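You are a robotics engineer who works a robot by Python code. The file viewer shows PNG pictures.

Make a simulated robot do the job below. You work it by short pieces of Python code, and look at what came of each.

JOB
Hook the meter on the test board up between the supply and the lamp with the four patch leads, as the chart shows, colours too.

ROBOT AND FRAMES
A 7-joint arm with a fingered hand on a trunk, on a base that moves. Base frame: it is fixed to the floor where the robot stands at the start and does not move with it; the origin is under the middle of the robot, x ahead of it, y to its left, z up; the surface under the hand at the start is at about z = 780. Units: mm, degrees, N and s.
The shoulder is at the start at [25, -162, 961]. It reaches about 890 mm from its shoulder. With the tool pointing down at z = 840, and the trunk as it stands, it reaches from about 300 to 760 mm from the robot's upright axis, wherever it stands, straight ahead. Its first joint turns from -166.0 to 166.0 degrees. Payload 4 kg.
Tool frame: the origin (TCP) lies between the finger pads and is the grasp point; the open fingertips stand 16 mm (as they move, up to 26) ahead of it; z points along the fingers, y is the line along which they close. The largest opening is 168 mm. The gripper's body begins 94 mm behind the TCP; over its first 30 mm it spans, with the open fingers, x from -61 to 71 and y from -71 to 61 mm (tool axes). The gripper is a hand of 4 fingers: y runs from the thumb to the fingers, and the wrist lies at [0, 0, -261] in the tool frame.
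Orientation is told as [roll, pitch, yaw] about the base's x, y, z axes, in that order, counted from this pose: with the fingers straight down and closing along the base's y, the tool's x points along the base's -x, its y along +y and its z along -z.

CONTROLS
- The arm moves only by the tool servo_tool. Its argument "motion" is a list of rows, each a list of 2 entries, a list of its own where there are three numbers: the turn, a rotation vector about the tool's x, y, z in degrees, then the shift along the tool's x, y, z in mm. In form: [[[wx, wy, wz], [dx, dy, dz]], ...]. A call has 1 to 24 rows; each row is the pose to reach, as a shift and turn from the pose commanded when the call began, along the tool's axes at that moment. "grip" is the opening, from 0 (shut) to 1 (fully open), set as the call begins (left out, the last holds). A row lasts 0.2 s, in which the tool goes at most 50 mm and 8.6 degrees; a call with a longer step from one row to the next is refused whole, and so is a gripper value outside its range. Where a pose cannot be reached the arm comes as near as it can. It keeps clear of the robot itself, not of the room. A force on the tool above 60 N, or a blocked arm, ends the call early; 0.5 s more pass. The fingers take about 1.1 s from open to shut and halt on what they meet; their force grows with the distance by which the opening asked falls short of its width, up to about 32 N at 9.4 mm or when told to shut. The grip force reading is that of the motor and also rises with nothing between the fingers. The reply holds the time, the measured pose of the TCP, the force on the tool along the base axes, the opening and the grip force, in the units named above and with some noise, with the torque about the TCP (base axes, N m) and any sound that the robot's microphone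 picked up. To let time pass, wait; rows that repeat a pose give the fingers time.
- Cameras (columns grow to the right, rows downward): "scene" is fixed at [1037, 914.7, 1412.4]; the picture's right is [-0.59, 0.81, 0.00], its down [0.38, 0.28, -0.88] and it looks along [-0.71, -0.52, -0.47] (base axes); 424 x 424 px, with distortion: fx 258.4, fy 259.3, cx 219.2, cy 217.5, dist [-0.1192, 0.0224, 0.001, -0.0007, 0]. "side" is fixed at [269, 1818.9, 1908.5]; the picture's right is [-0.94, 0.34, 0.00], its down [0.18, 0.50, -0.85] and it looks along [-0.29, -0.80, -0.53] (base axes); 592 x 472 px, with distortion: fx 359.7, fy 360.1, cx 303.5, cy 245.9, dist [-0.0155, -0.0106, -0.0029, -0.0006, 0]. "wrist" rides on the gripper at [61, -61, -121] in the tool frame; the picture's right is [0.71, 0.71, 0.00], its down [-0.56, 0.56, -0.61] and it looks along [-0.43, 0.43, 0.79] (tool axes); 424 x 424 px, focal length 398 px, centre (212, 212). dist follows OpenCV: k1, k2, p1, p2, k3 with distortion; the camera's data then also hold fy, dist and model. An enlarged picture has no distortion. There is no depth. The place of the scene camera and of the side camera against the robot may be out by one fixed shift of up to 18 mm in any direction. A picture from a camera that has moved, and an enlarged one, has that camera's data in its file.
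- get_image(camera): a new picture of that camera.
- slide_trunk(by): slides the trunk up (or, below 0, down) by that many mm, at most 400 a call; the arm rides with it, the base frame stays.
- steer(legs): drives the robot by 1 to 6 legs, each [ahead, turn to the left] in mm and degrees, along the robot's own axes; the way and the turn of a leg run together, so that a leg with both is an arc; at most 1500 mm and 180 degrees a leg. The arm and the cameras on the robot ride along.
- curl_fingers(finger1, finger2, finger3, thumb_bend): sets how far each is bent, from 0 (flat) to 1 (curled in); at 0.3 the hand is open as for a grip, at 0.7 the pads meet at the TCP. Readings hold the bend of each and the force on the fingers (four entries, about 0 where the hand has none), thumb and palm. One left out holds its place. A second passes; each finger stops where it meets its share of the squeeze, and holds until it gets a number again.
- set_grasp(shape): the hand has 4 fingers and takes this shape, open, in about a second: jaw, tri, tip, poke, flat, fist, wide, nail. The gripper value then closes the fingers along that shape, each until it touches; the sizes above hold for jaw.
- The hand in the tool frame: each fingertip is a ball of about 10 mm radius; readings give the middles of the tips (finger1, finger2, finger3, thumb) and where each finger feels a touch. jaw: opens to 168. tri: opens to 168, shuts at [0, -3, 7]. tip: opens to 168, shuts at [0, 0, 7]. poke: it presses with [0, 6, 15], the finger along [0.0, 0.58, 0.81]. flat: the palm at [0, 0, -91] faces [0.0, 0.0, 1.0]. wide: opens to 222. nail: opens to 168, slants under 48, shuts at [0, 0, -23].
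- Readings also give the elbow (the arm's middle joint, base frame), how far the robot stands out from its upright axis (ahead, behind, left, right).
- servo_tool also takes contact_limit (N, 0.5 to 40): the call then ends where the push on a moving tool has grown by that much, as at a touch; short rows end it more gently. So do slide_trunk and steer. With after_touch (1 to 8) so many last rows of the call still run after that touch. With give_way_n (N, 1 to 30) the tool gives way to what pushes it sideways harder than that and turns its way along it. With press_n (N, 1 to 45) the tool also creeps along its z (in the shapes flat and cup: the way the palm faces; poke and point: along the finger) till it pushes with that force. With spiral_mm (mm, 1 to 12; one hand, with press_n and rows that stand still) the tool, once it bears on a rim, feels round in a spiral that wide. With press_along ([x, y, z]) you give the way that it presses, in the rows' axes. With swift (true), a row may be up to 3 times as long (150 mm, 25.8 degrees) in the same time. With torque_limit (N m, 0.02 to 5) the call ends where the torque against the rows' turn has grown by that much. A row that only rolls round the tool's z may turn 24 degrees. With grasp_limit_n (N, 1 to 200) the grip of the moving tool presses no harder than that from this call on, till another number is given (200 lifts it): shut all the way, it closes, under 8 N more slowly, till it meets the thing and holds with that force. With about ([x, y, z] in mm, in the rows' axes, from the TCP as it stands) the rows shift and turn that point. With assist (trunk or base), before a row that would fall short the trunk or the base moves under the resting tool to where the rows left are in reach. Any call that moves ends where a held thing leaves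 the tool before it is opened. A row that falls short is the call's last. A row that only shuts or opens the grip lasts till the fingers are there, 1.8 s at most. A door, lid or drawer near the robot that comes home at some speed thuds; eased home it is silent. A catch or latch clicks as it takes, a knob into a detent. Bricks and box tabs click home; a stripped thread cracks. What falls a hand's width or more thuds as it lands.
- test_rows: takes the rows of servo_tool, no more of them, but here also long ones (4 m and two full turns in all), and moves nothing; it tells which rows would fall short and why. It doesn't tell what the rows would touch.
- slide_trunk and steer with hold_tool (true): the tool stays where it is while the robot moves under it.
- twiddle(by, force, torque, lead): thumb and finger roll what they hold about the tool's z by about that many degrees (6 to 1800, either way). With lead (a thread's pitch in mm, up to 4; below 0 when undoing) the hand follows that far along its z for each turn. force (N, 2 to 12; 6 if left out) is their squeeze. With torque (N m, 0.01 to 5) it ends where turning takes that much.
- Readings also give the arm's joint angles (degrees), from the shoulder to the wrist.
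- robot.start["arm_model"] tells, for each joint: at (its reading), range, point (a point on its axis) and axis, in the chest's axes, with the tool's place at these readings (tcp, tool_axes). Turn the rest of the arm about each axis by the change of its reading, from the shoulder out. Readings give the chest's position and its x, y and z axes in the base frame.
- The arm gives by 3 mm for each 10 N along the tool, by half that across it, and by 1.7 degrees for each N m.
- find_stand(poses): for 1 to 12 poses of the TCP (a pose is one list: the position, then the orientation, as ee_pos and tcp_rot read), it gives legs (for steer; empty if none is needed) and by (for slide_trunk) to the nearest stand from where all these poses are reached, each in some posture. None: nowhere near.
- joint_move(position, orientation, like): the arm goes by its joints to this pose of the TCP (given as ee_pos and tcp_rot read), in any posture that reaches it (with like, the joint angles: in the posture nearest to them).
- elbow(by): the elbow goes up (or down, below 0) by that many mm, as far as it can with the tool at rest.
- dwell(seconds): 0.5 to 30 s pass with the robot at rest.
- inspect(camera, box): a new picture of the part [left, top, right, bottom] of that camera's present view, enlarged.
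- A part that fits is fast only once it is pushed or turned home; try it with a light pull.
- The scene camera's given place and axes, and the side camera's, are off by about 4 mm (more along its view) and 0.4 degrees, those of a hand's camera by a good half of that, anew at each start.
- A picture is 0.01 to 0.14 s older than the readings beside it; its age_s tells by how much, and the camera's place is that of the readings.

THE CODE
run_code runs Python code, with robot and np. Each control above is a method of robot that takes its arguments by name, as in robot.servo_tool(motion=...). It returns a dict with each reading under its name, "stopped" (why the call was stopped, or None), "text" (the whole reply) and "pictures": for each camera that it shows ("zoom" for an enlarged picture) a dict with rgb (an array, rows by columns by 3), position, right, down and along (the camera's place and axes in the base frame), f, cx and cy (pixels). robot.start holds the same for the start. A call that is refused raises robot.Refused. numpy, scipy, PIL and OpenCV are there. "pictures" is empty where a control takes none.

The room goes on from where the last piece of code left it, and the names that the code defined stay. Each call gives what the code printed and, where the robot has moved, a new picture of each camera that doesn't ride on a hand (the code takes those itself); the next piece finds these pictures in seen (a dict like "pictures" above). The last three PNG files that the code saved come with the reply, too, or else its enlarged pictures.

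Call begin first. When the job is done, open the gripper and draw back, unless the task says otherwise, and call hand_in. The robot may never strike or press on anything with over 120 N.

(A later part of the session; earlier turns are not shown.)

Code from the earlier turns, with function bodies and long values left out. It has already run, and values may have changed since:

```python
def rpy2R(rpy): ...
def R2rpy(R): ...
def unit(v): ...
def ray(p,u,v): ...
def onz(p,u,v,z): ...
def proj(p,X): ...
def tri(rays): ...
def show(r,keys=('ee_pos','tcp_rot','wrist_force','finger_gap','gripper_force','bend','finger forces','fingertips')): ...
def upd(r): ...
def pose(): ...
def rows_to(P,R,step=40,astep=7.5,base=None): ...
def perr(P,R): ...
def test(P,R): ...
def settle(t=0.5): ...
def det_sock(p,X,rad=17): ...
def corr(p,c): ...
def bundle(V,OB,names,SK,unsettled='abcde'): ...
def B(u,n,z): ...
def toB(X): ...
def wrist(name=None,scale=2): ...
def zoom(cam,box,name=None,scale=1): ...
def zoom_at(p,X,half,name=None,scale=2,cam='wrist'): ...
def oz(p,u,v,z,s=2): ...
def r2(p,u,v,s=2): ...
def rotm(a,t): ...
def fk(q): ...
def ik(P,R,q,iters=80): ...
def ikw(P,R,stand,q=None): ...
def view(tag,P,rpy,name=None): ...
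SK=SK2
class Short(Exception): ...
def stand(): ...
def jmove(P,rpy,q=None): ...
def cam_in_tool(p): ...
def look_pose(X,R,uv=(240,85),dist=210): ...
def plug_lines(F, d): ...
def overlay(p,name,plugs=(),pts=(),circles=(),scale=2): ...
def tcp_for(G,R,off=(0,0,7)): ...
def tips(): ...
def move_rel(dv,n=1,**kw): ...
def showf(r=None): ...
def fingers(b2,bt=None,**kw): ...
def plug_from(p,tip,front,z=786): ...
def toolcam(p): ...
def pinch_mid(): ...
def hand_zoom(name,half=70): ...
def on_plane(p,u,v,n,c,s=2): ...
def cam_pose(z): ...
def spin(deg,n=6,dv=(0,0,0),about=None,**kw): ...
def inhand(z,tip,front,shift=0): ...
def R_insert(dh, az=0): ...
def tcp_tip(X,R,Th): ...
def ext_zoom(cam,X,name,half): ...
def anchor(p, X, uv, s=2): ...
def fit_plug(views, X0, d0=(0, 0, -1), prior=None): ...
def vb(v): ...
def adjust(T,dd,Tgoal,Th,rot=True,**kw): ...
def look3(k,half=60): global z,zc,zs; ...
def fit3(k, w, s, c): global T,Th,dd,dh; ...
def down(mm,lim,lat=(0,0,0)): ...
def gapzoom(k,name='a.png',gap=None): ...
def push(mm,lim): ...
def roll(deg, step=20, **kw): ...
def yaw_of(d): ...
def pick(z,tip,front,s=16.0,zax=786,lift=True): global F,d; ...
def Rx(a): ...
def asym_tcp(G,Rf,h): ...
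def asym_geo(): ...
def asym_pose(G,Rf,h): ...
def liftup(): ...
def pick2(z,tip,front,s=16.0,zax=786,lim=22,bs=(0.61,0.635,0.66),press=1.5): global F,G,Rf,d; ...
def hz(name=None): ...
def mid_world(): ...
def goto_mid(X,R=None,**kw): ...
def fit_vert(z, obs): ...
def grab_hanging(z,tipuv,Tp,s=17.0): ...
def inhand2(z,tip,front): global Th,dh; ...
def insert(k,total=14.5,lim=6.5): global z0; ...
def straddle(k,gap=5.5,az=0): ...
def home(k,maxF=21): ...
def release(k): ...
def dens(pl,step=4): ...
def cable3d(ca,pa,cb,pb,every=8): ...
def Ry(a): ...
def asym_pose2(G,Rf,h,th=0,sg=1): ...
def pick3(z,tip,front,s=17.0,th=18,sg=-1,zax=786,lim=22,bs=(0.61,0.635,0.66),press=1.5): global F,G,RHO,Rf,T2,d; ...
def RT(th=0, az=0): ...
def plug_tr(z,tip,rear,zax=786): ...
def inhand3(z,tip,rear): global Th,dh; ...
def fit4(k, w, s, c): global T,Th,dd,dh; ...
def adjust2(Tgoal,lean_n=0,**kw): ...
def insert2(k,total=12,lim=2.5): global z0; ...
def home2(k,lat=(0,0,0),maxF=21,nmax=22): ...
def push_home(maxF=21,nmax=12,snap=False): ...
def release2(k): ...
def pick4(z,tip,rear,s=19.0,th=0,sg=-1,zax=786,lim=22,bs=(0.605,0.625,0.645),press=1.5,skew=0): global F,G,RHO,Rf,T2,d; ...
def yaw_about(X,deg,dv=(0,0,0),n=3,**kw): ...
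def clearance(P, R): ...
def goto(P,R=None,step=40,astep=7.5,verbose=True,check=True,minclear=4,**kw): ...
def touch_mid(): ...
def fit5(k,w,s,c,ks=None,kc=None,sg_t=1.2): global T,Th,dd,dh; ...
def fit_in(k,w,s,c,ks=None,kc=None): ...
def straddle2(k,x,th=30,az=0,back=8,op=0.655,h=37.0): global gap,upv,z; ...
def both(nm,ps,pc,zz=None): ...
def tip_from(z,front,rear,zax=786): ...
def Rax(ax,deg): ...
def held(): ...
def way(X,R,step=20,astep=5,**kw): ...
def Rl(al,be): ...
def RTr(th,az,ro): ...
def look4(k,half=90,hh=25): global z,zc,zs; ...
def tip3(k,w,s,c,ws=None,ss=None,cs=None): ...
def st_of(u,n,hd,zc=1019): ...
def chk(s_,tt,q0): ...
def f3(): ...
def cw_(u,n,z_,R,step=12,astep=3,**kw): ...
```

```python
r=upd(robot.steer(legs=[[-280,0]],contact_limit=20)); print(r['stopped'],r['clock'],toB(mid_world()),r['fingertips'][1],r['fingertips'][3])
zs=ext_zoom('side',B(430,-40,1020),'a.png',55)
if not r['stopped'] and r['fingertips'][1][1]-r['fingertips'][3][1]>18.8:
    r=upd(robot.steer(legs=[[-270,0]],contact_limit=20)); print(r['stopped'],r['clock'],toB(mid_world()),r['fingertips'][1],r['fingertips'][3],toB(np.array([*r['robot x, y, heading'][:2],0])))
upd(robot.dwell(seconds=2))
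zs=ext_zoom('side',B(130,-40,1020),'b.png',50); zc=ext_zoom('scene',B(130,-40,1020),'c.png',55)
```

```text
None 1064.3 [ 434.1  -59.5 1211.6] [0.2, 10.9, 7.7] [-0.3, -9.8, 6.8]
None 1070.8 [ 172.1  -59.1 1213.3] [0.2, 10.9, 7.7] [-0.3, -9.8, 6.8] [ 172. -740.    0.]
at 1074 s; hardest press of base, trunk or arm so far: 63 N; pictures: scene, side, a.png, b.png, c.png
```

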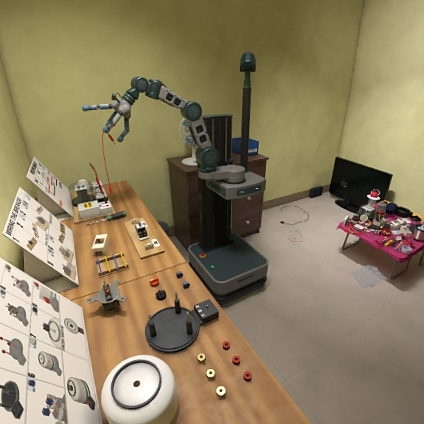

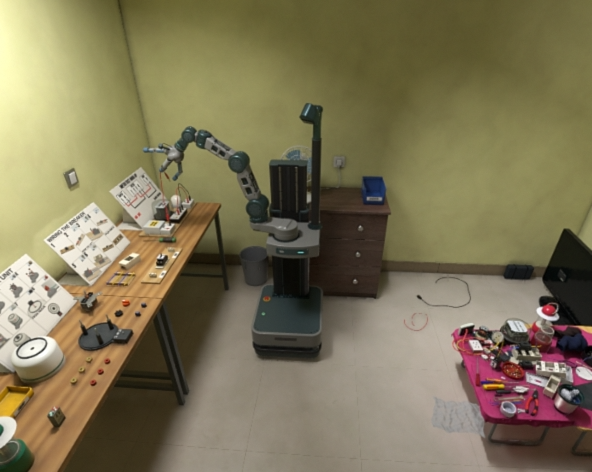

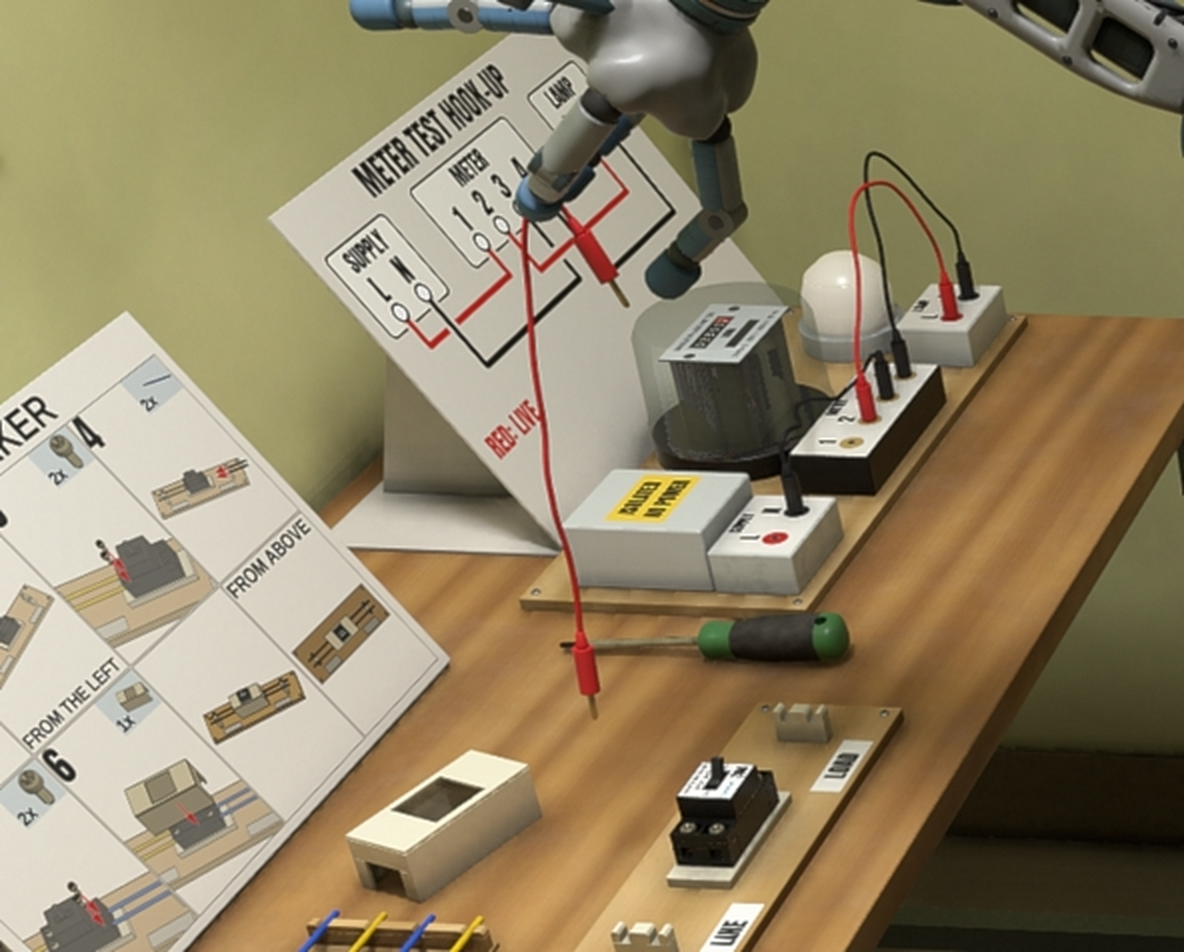

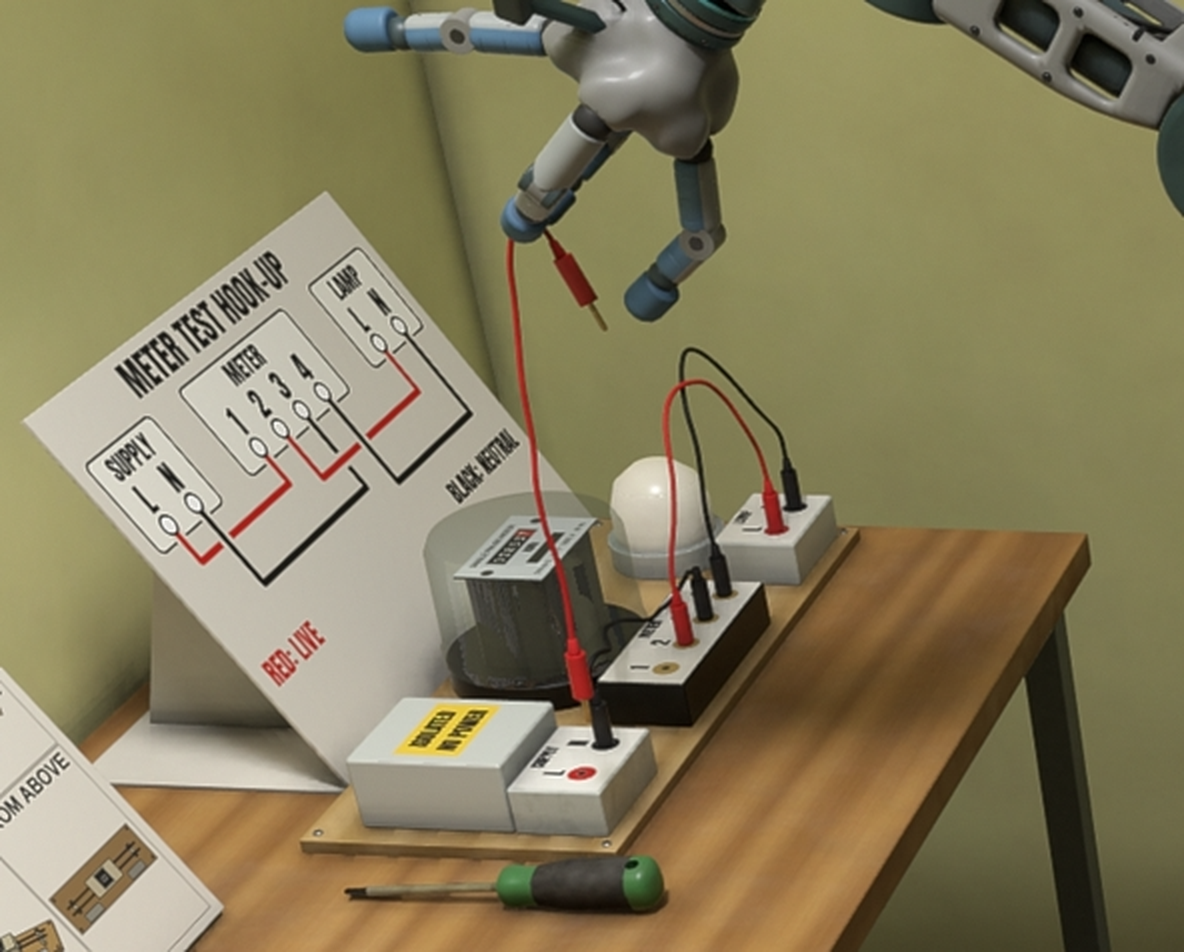

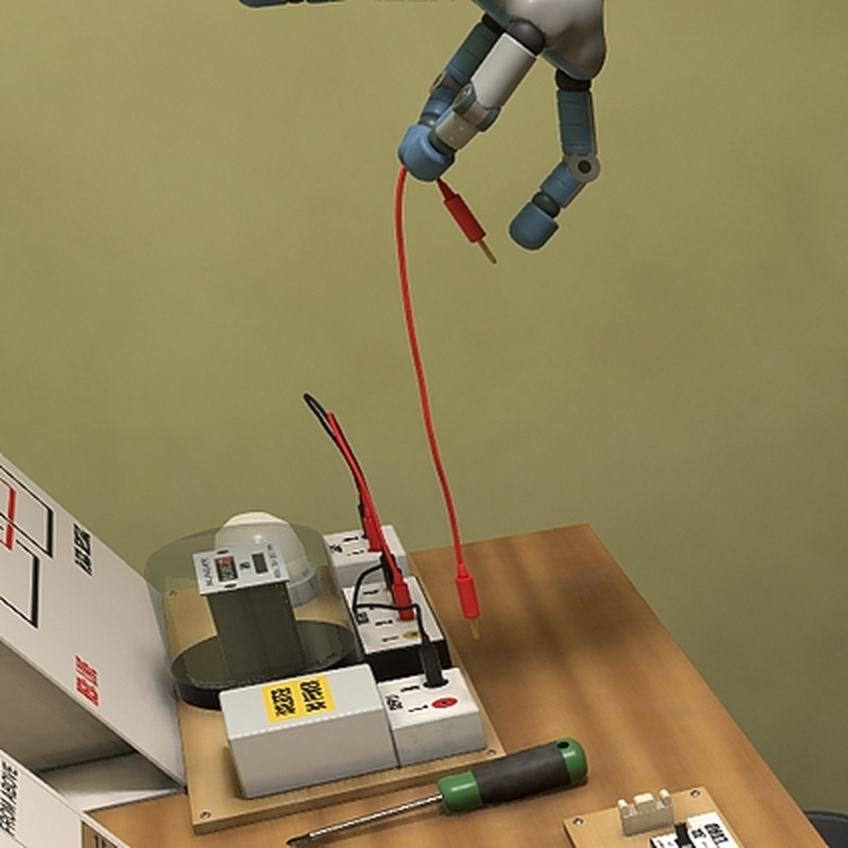

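```python
ca=anchor(zs,SK['SL'],(581,773)); cb=anchor(zc,SK['SL'],(446,702))
X,e=tri([r2(ca,582,698),r2(cb,472,618)]); print('front face',toB(X),e,'rel pinch',vb(X-mid_world()))
Rg=RTr(44,0,15)
print(ikw(tcp_for(B(0,-25,1175),Rg),Rg,stand()))
cw_(20,-62,1195,Rg,7,1.5); upd(robot.dwell(seconds=4))
look4('M1',90,35)
```

```text
front face [178.9 -27.2 896.1] [0.5538190514107345, 0.5538190514111099] rel pinch [   6.5   31.9 -317.4]
(array([126. ,  -2.4,  28.8,  47.5, -50.9,  50.6, 119.5]), np.float64(44.13523391822851), np.float64(33.073505203877595))
Traceback (most recent call last):
  File "code212", line 5, in <module>
    cw_(20,-62,1195,Rg,7,1.5); upd(robot.dwell(seconds=4))
    ~~~^^^^^^^^^^^^^^^^^^^^^^
  File "code207", line 2, in cw_
    r=goto(tcp_for(B(u,n,z_),R),R,step,astep,verbose=False,**kw); print((u,n,z_),r['fingertips'][1],r['fingertips'][3],r['joint angles'],r['stopped'] or '',[l for l in r['text'].split('\n') if 'heard' in l])
  File "code128", line 17, in goto
    return _goto_nocheck(P,R,step,astep,verbose,check,**kw)
  File "code22", line 14, in goto
    if 'every row is in reach' not in t['text']: raise Short(t['text'])
                                                 ^^^^^^^^^^^^^^^^^^^^^^
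Short: would fall short: row 13, 14, 15, 16, 17, 18, 19, 20, 21, 22, 23 (row 13: the arm can't take that pose from this posture; short by 7.0 mm and 1.0 degrees; the last pose is in reach with the trunk moved by 50.0 mm; with assist the robot looks for a place from which the rows are in reach)
fingertips at the last pose, as now bent (base frame): [[346.0, -429.0, 1296.0], [287.0, -384.0, 1191.0], [249.0, -341.0, 1143.0], [295.0, -366.0, 1197.0]]
at 1074 s; hardest press of base, trunk or arm so far: 63 N; pictures: scene, side
```

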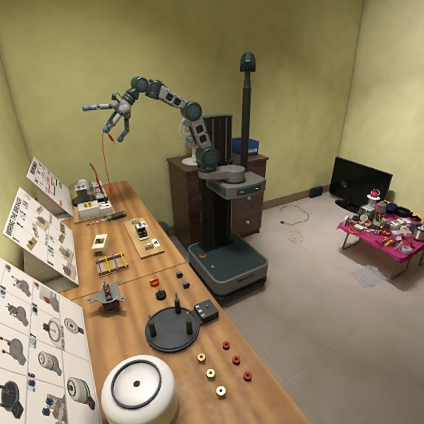

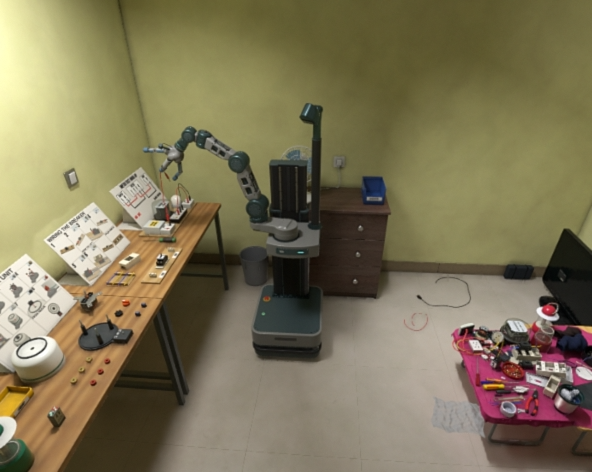

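```python
r=upd(robot.slide_trunk(by=80,hold_tool=True)); print(r['stopped'],toB(mid_world()),r['joint angles'],stand())
Rg=RTr(42,0,14)
print(ikw(tcp_for(B(-5,-30,1175),Rg),Rg,stand()))
cw_(10,-65,1190,Rg,7,1.5); upd(robot.dwell(seconds=4))
look4('M1',90,35)
```

```text
None [ 172.5  -59.1 1213. ] [101.9, -5.4, 3.9, 84.0, -6.1, 48.4, 90.4] (-270.9, 39.4, np.float64(66.82172206900182), 1100.5)
(array([107.6,  24.5,  31.3,  57.2, -54.9,  41.4, 110.2]), np.float64(3.164542796420767e-13), np.float64(29.06818677908747))
(10, -65, 1190) [0.2, 10.9, 7.7] [-0.3, -9.8, 6.8] [125.6, -0.7, 18.0, 74.5, -45.4, 38.8, 106.7]  []
at 1085 s; hardest press of base, trunk or arm so far: 63 N; pictures: scene, side, a.png, b.png, c.png
```

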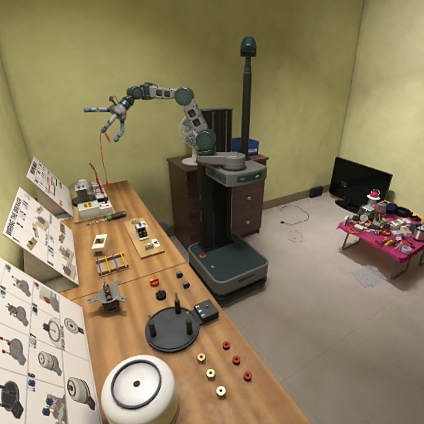

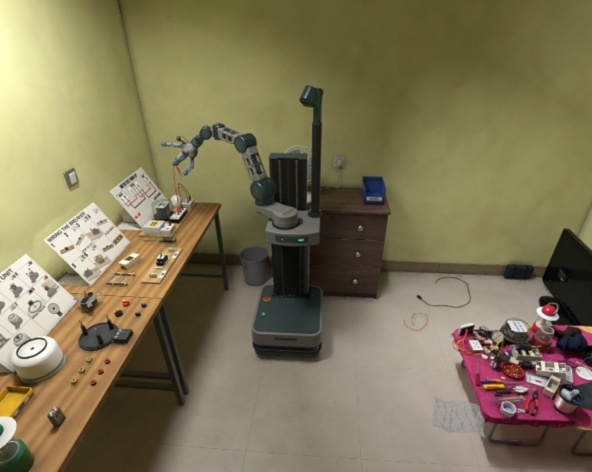

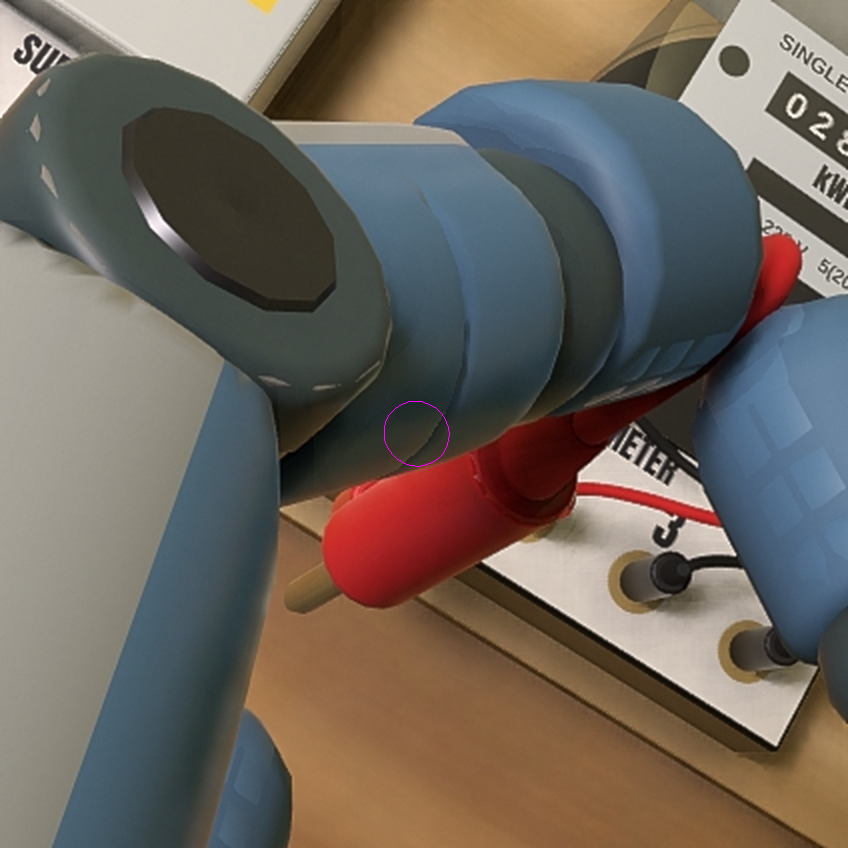

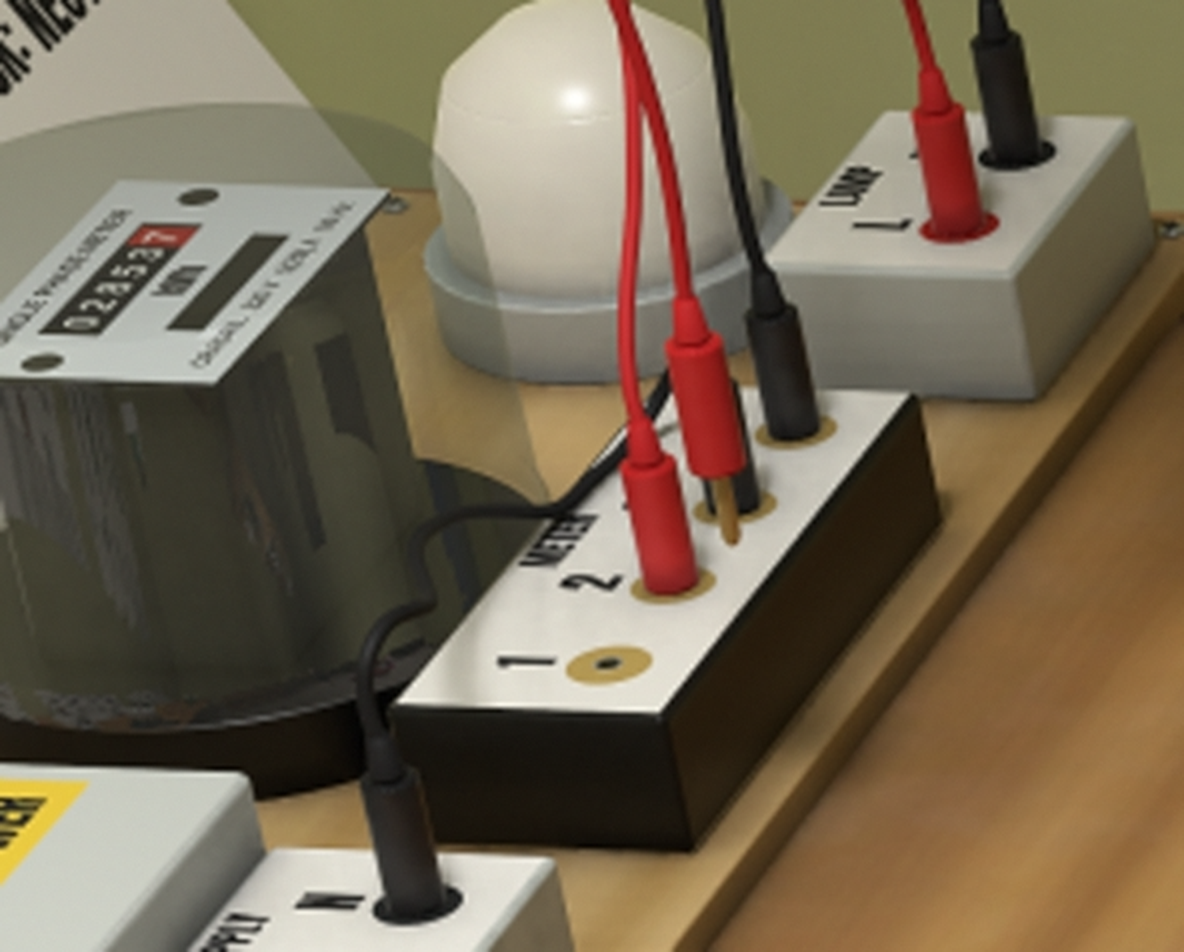

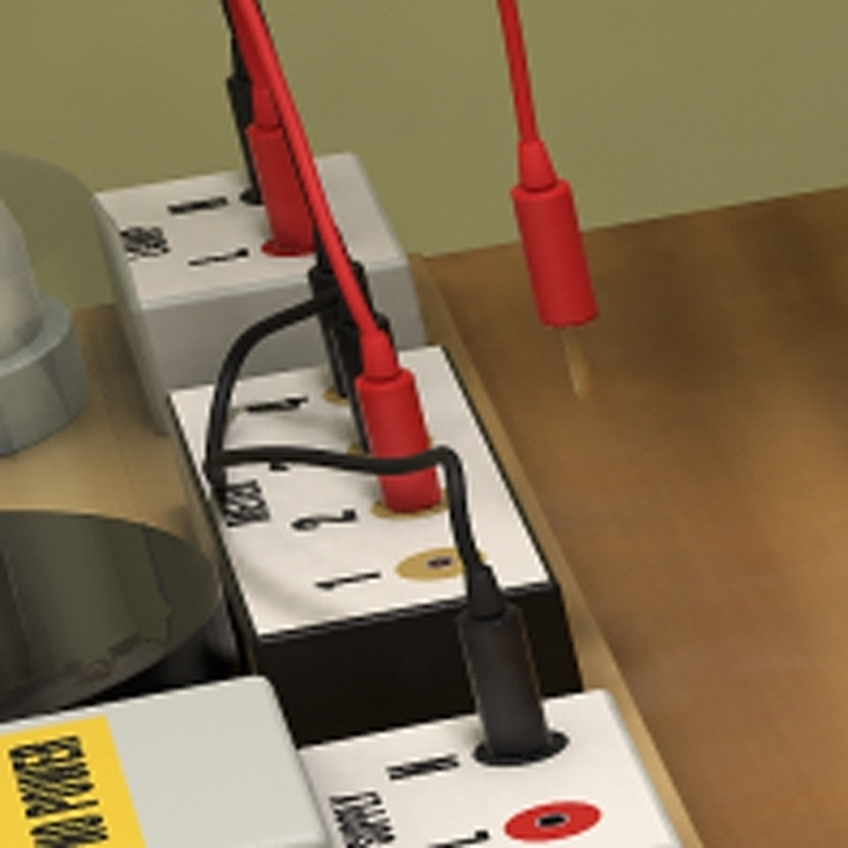

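```python
def tip2(k,s,c,ss,cs):
    X,e=tri([r2(anchor(zs,SK[k],ss),*s),r2(anchor(zc,SK[k],cs),*c)]); print('tip-socket',vb(X-SK[k]),np.round(e,1),'tip-pinch',vb(X-mid_world())); return X
T=tip2('M1',(731,537),(583,389),(608,664),(439,562))
dv=SK['M1']+[0,0,12]-T
move_rel(dv*[1,1,0],16); move_rel(dv*[0,0,1],8); upd(robot.dwell(seconds=6))
def look2(k,hh=20):
    global zs,zc
    zs=ext_zoom('side',SK[k]+[0,0,hh],'b.png',14); zc=ext_zoom('scene',SK[k]+[0,0,hh],'c.png',14)
ims=[]
for i in range(4):
    a=ext_zoom('side',SK['M1']+[0,0,20],None,14)['rgb']; b=ext_zoom('scene',SK['M1']+[0,0,20],None,14)['rgb']
    ims.append(np.vstack([a[230:330,266:336],b[200:300,185:255]]))
from PIL import Image
Image.fromarray(np.hstack(ims)).resize((1120,800),Image.BICUBIC).save('a.png')
look2('M1')
```

```text
tip-socket [  5.  -35.4  34.5] [0.1 0.1] tip-pinch [  -4.9   28.5 -331.9]
at 1097 s; hardest press of base, trunk or arm so far: 63 N; pictures: scene, side, a.png, b.png, c.png
```

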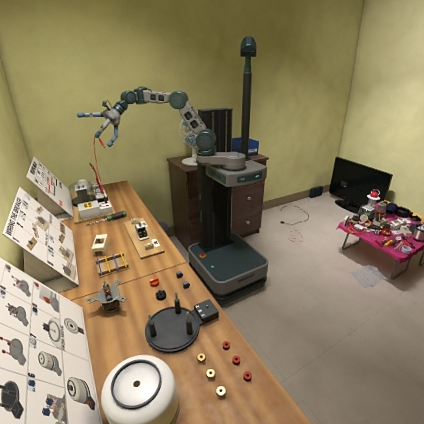

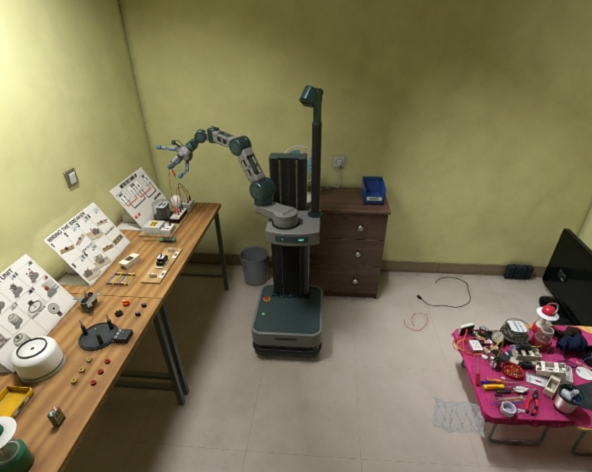

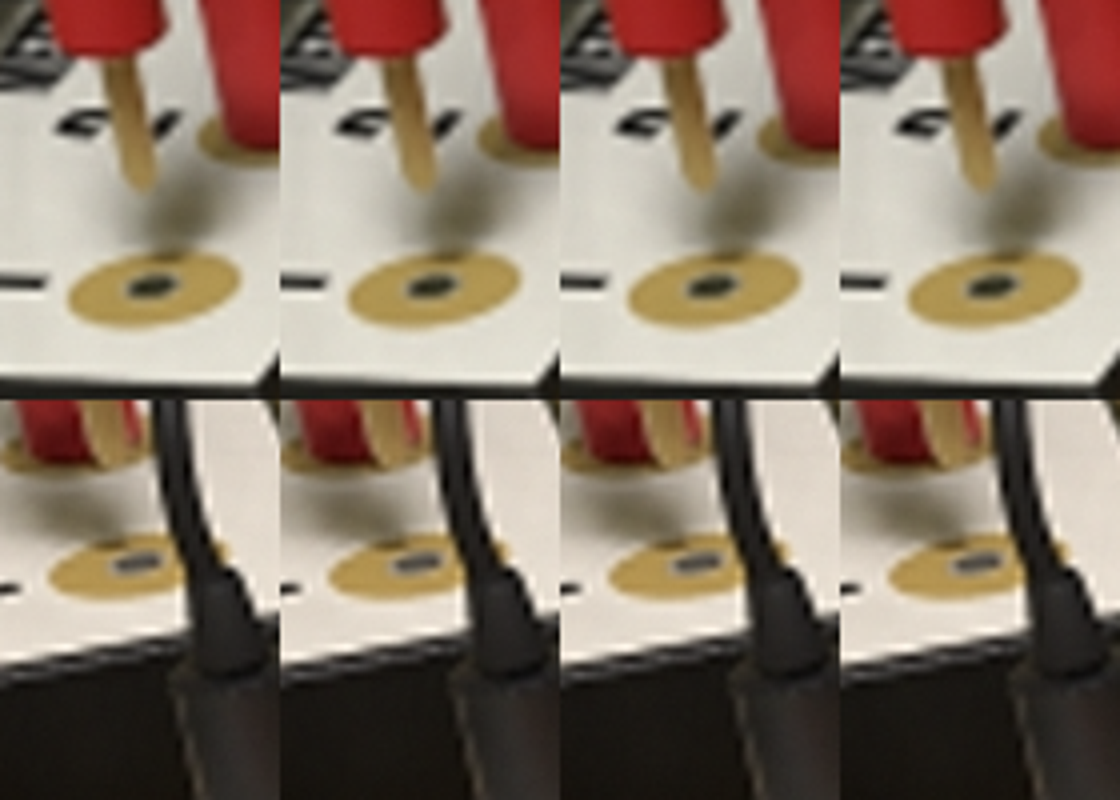

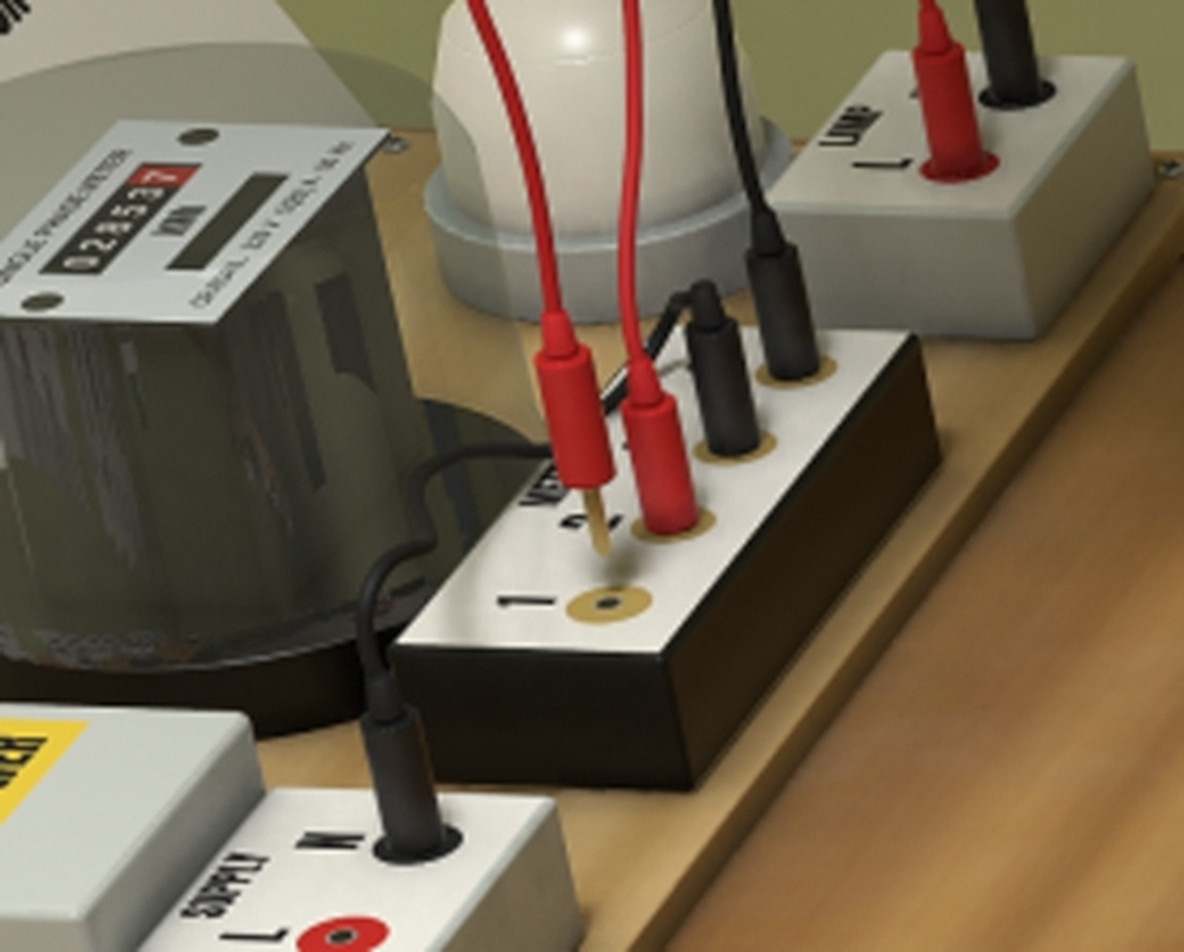

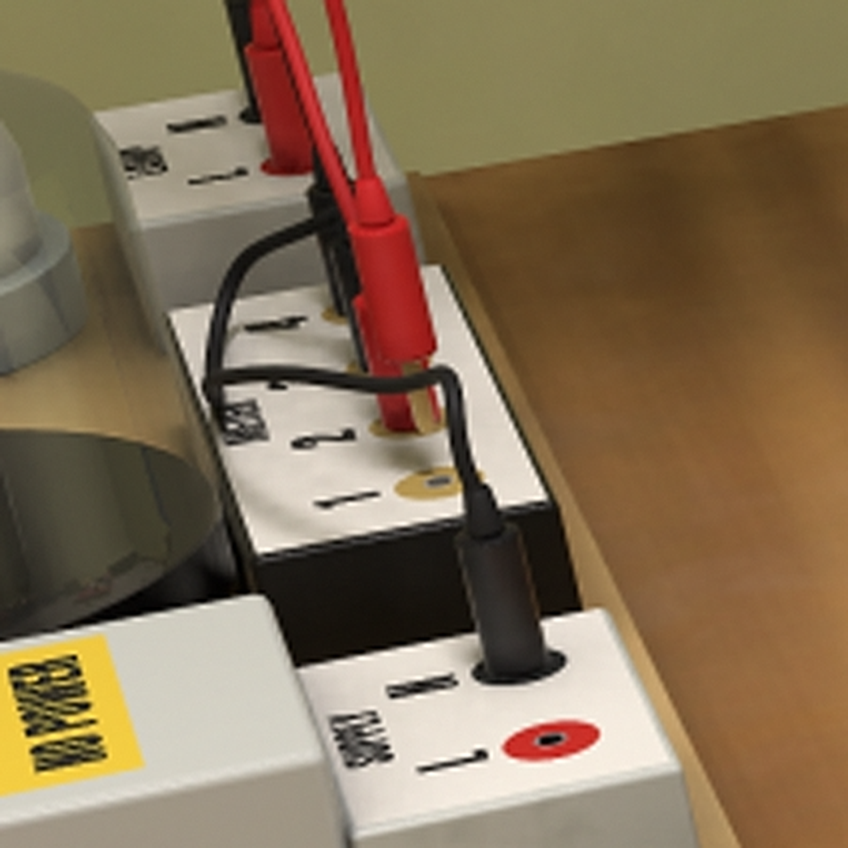

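```python
T=tip2('M1',(602.6,548),(428,426),(608.5,603),(438.5,481.5))
dv=SK['M1']+[0,0,5.5]-T
move_rel(dv,8); upd(robot.dwell(seconds=4))
def crop2(k):
    global zs,zc
    zs=ext_zoom('side',SK[k]+[0,0,20],'b.png',14); zc=ext_zoom('scene',SK[k]+[0,0,20],'c.png',14)
    a=zs['rgb'][250:320,269:339]; b=zc['rgb'][190:260,185:255]
    Image.fromarray(np.hstack([a,b])).resize((1120,560),Image.BICUBIC).save('a.png')
def cs_(x,y): return (2*(269+x/8),2*(250+y/8))
def cc_(x,y): return (2*(185+(x-560)/8),2*(190+y/8))
crop2('M1')
```

```text
tip-socket [-1.5 -0.6 12.4] [0.1 0.1] tip-pinch [  -5.9   27.4 -331.1]
at 1103 s; hardest press of base, trunk or arm so far: 63 N; pictures: scene, side, b.png, c.png, a.png
```

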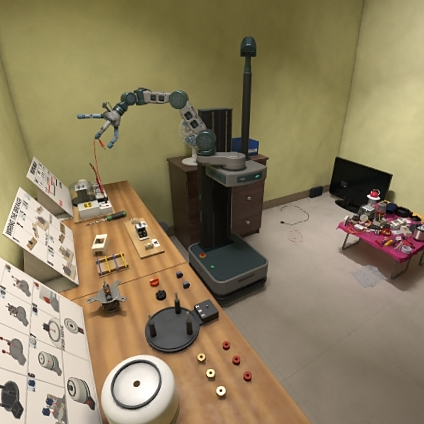

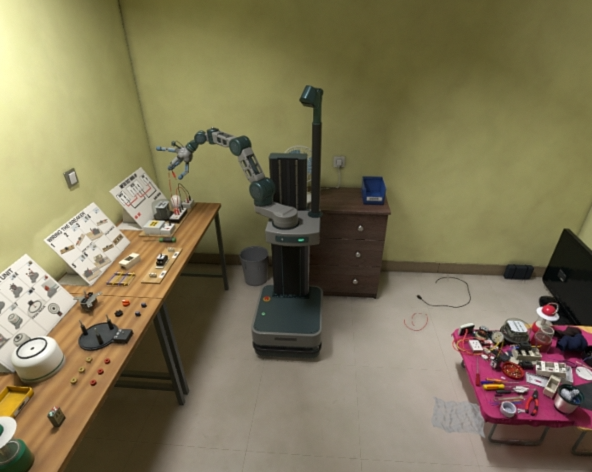

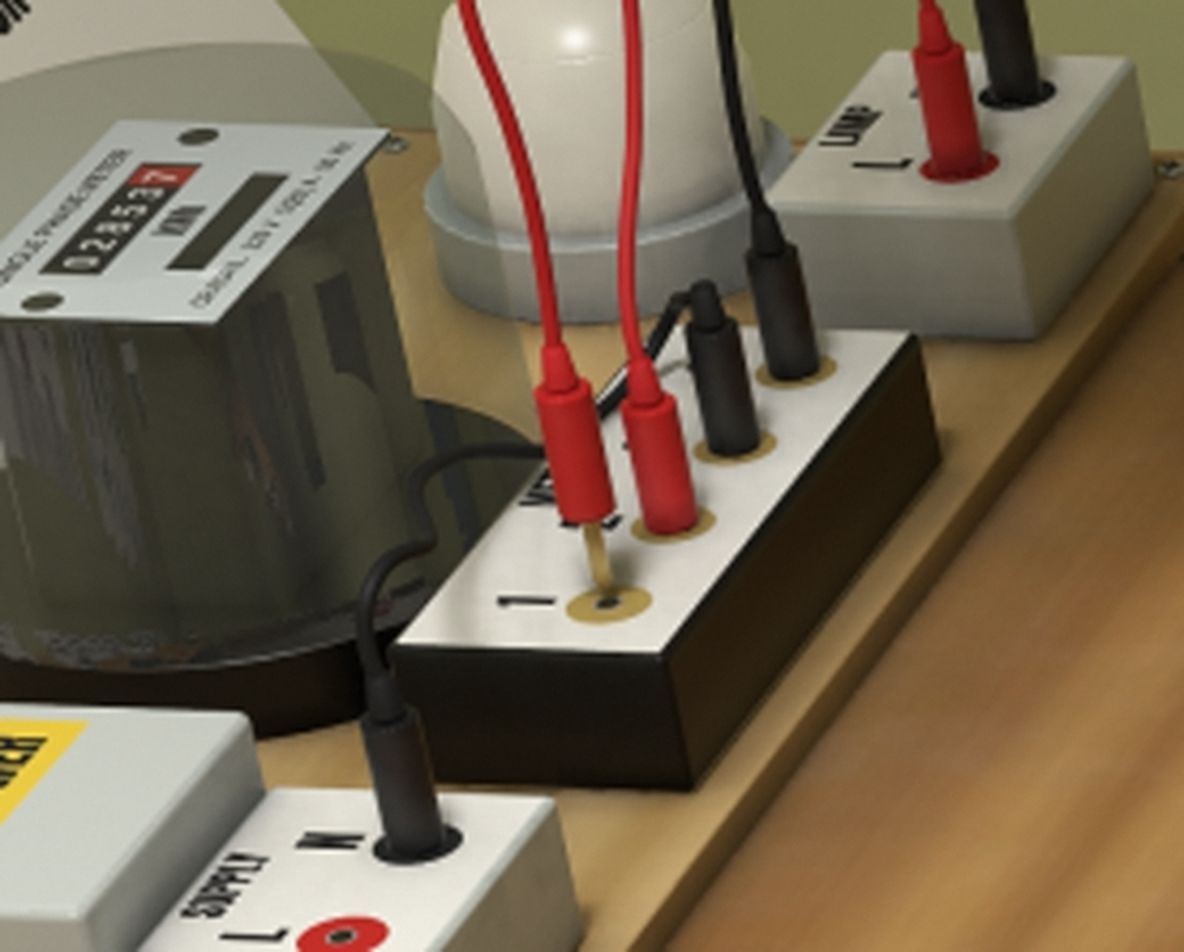

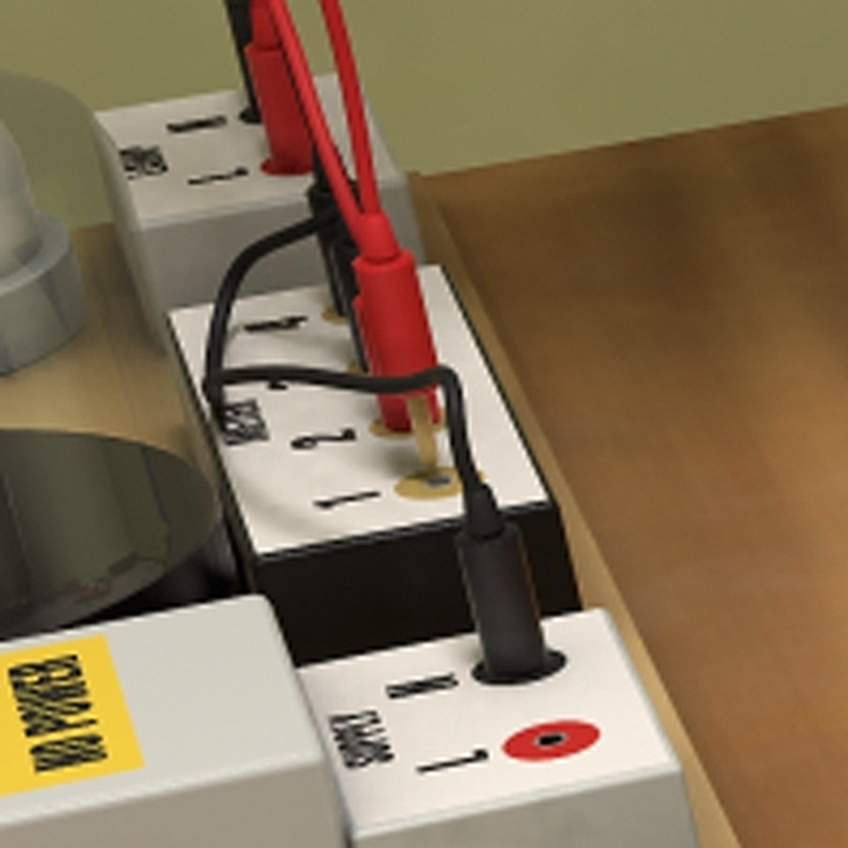

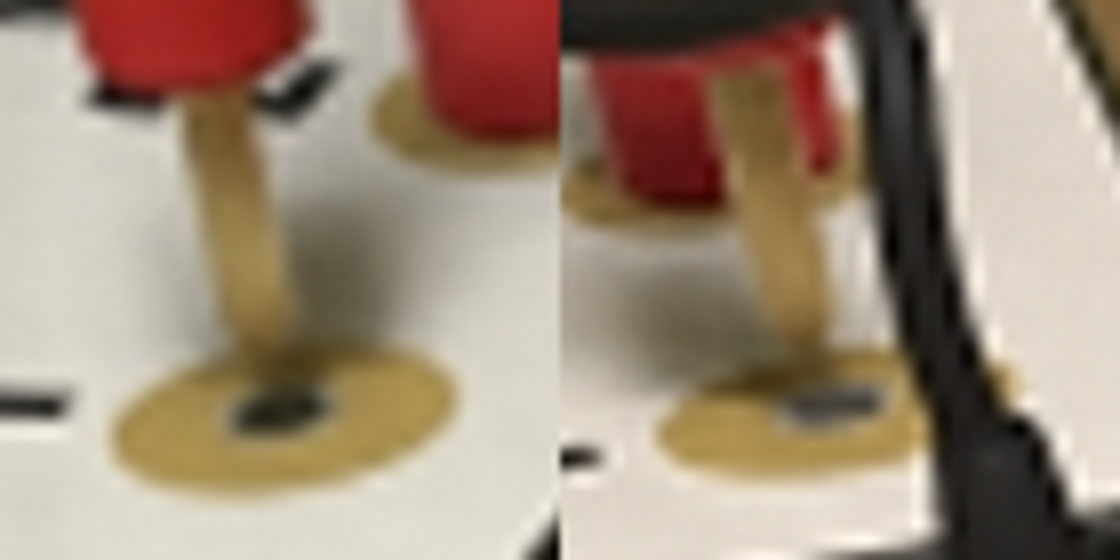

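```python
T=tip2('M1',cs_(259,324),cc_(797,318),cs_(281,412),cc_(833,405))
dv=SK['M1']-T
move_rel(dv*[1,1,0]+np.array([0,0,-1.0]),3); upd(robot.dwell(seconds=3)); crop2('M1'); print(vb(mid_world()-SK['M1']))
```

```text
tip-socket [-1.   0.7  4.8] [0. 0.] tip-pinch [  -6.9   27.8 -332. ]
[  8.2 -28.  335.3]
at 1107 s; hardest press of base, trunk or arm so far: 63 N; pictures: scene, side, b.png, c.png, a.png
```

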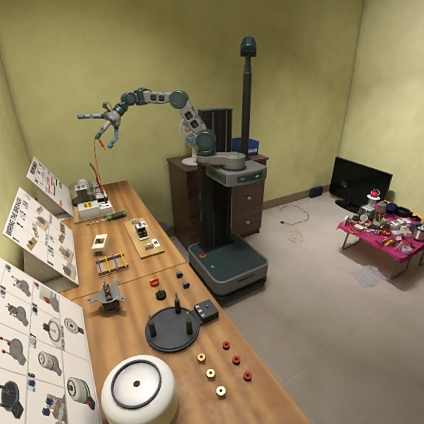

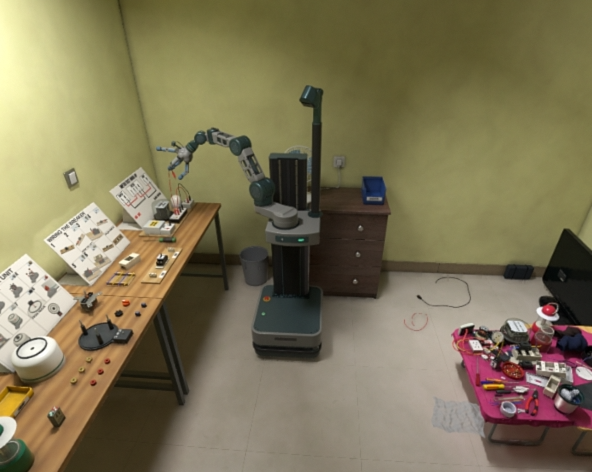

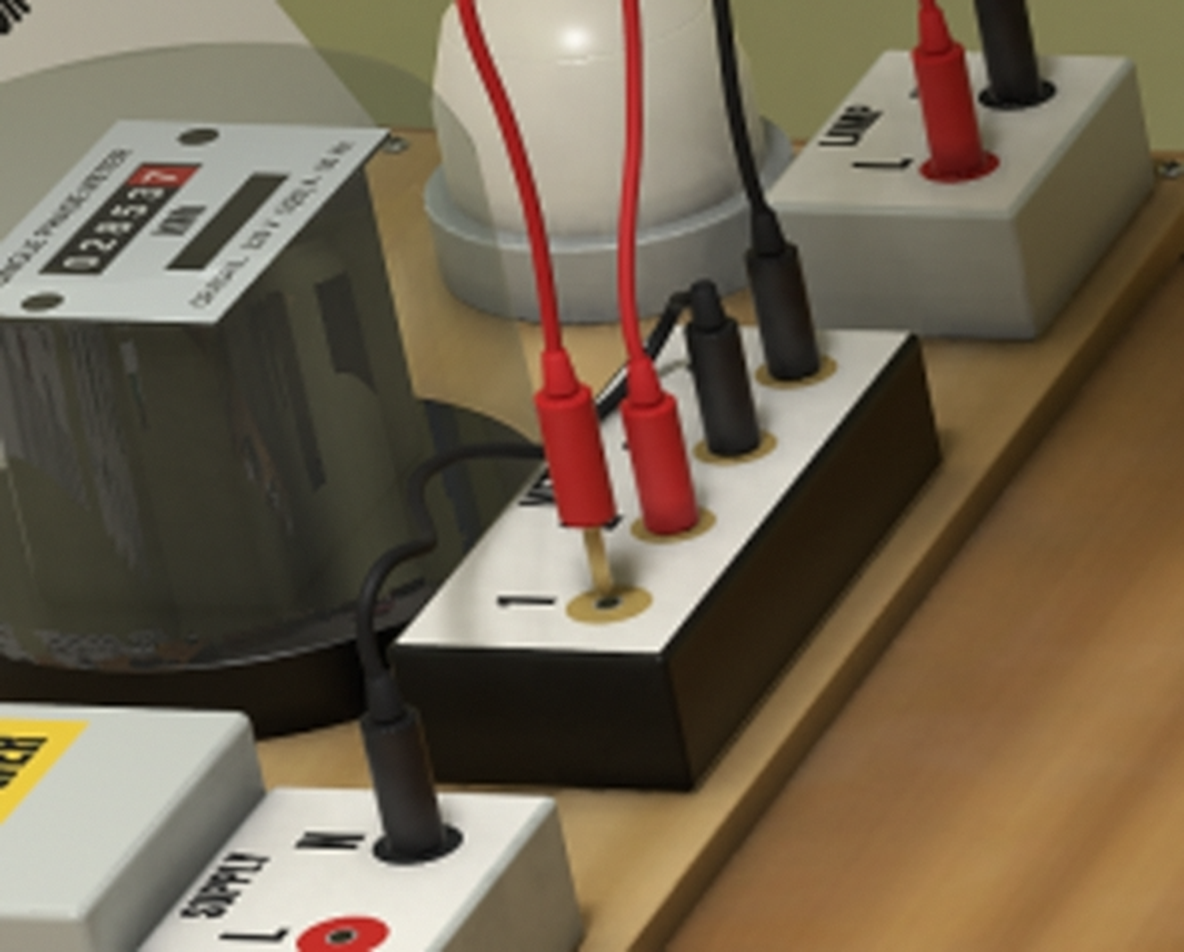

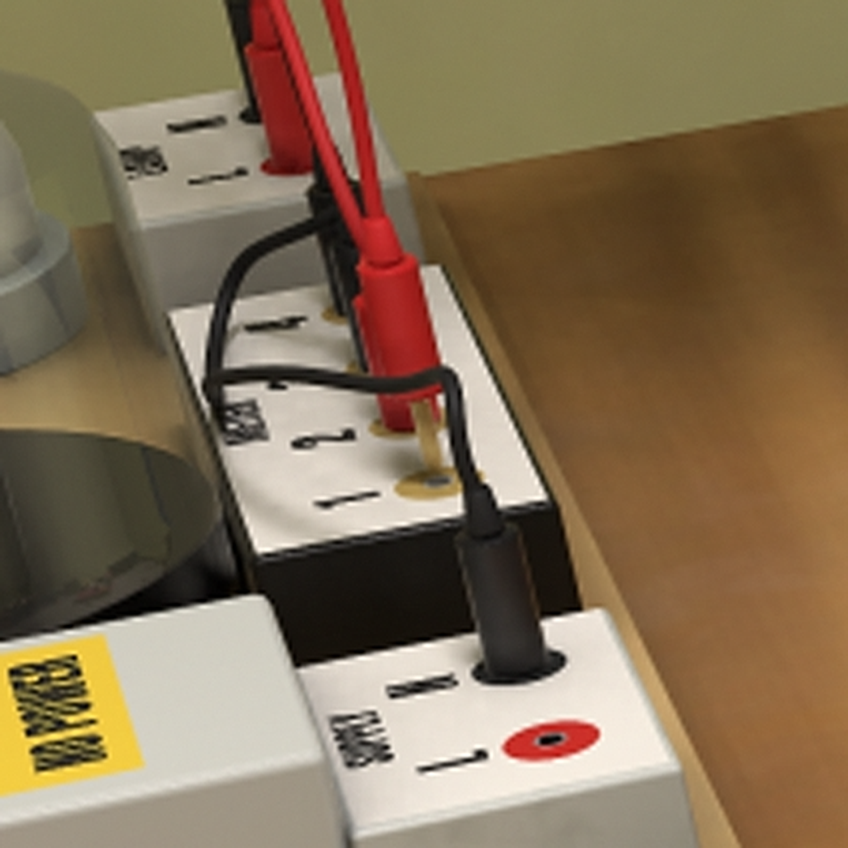

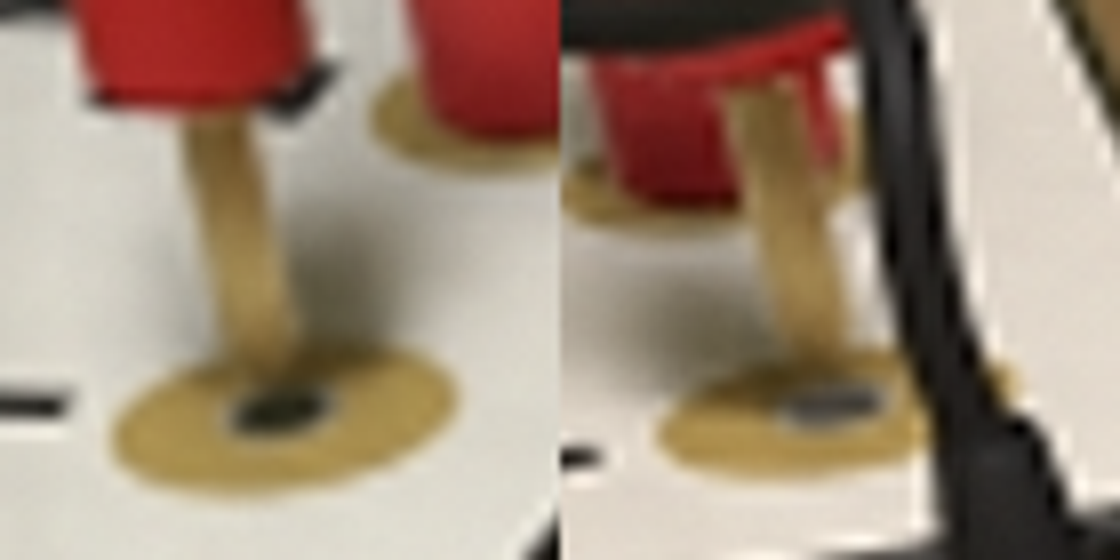

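```python
T=tip2('M1',cs_(261,342),cc_(815,335),cs_(281,412),cc_(833,405))
move_rel(np.array([0,0,-8.0]),12); upd(robot.dwell(seconds=2)); crop2('M1'); print(vb(mid_world()-SK['M1']))
```

```text
tip-socket [0.3 0.1 4.3] [0.1 0.1] tip-pinch [  -7.9   28.1 -331. ]
[  7.1 -28.  327. ]
at 1111 s; hardest press of base, trunk or arm so far: 63 N; pictures: scene, side, b.png, c.png, a.png
```

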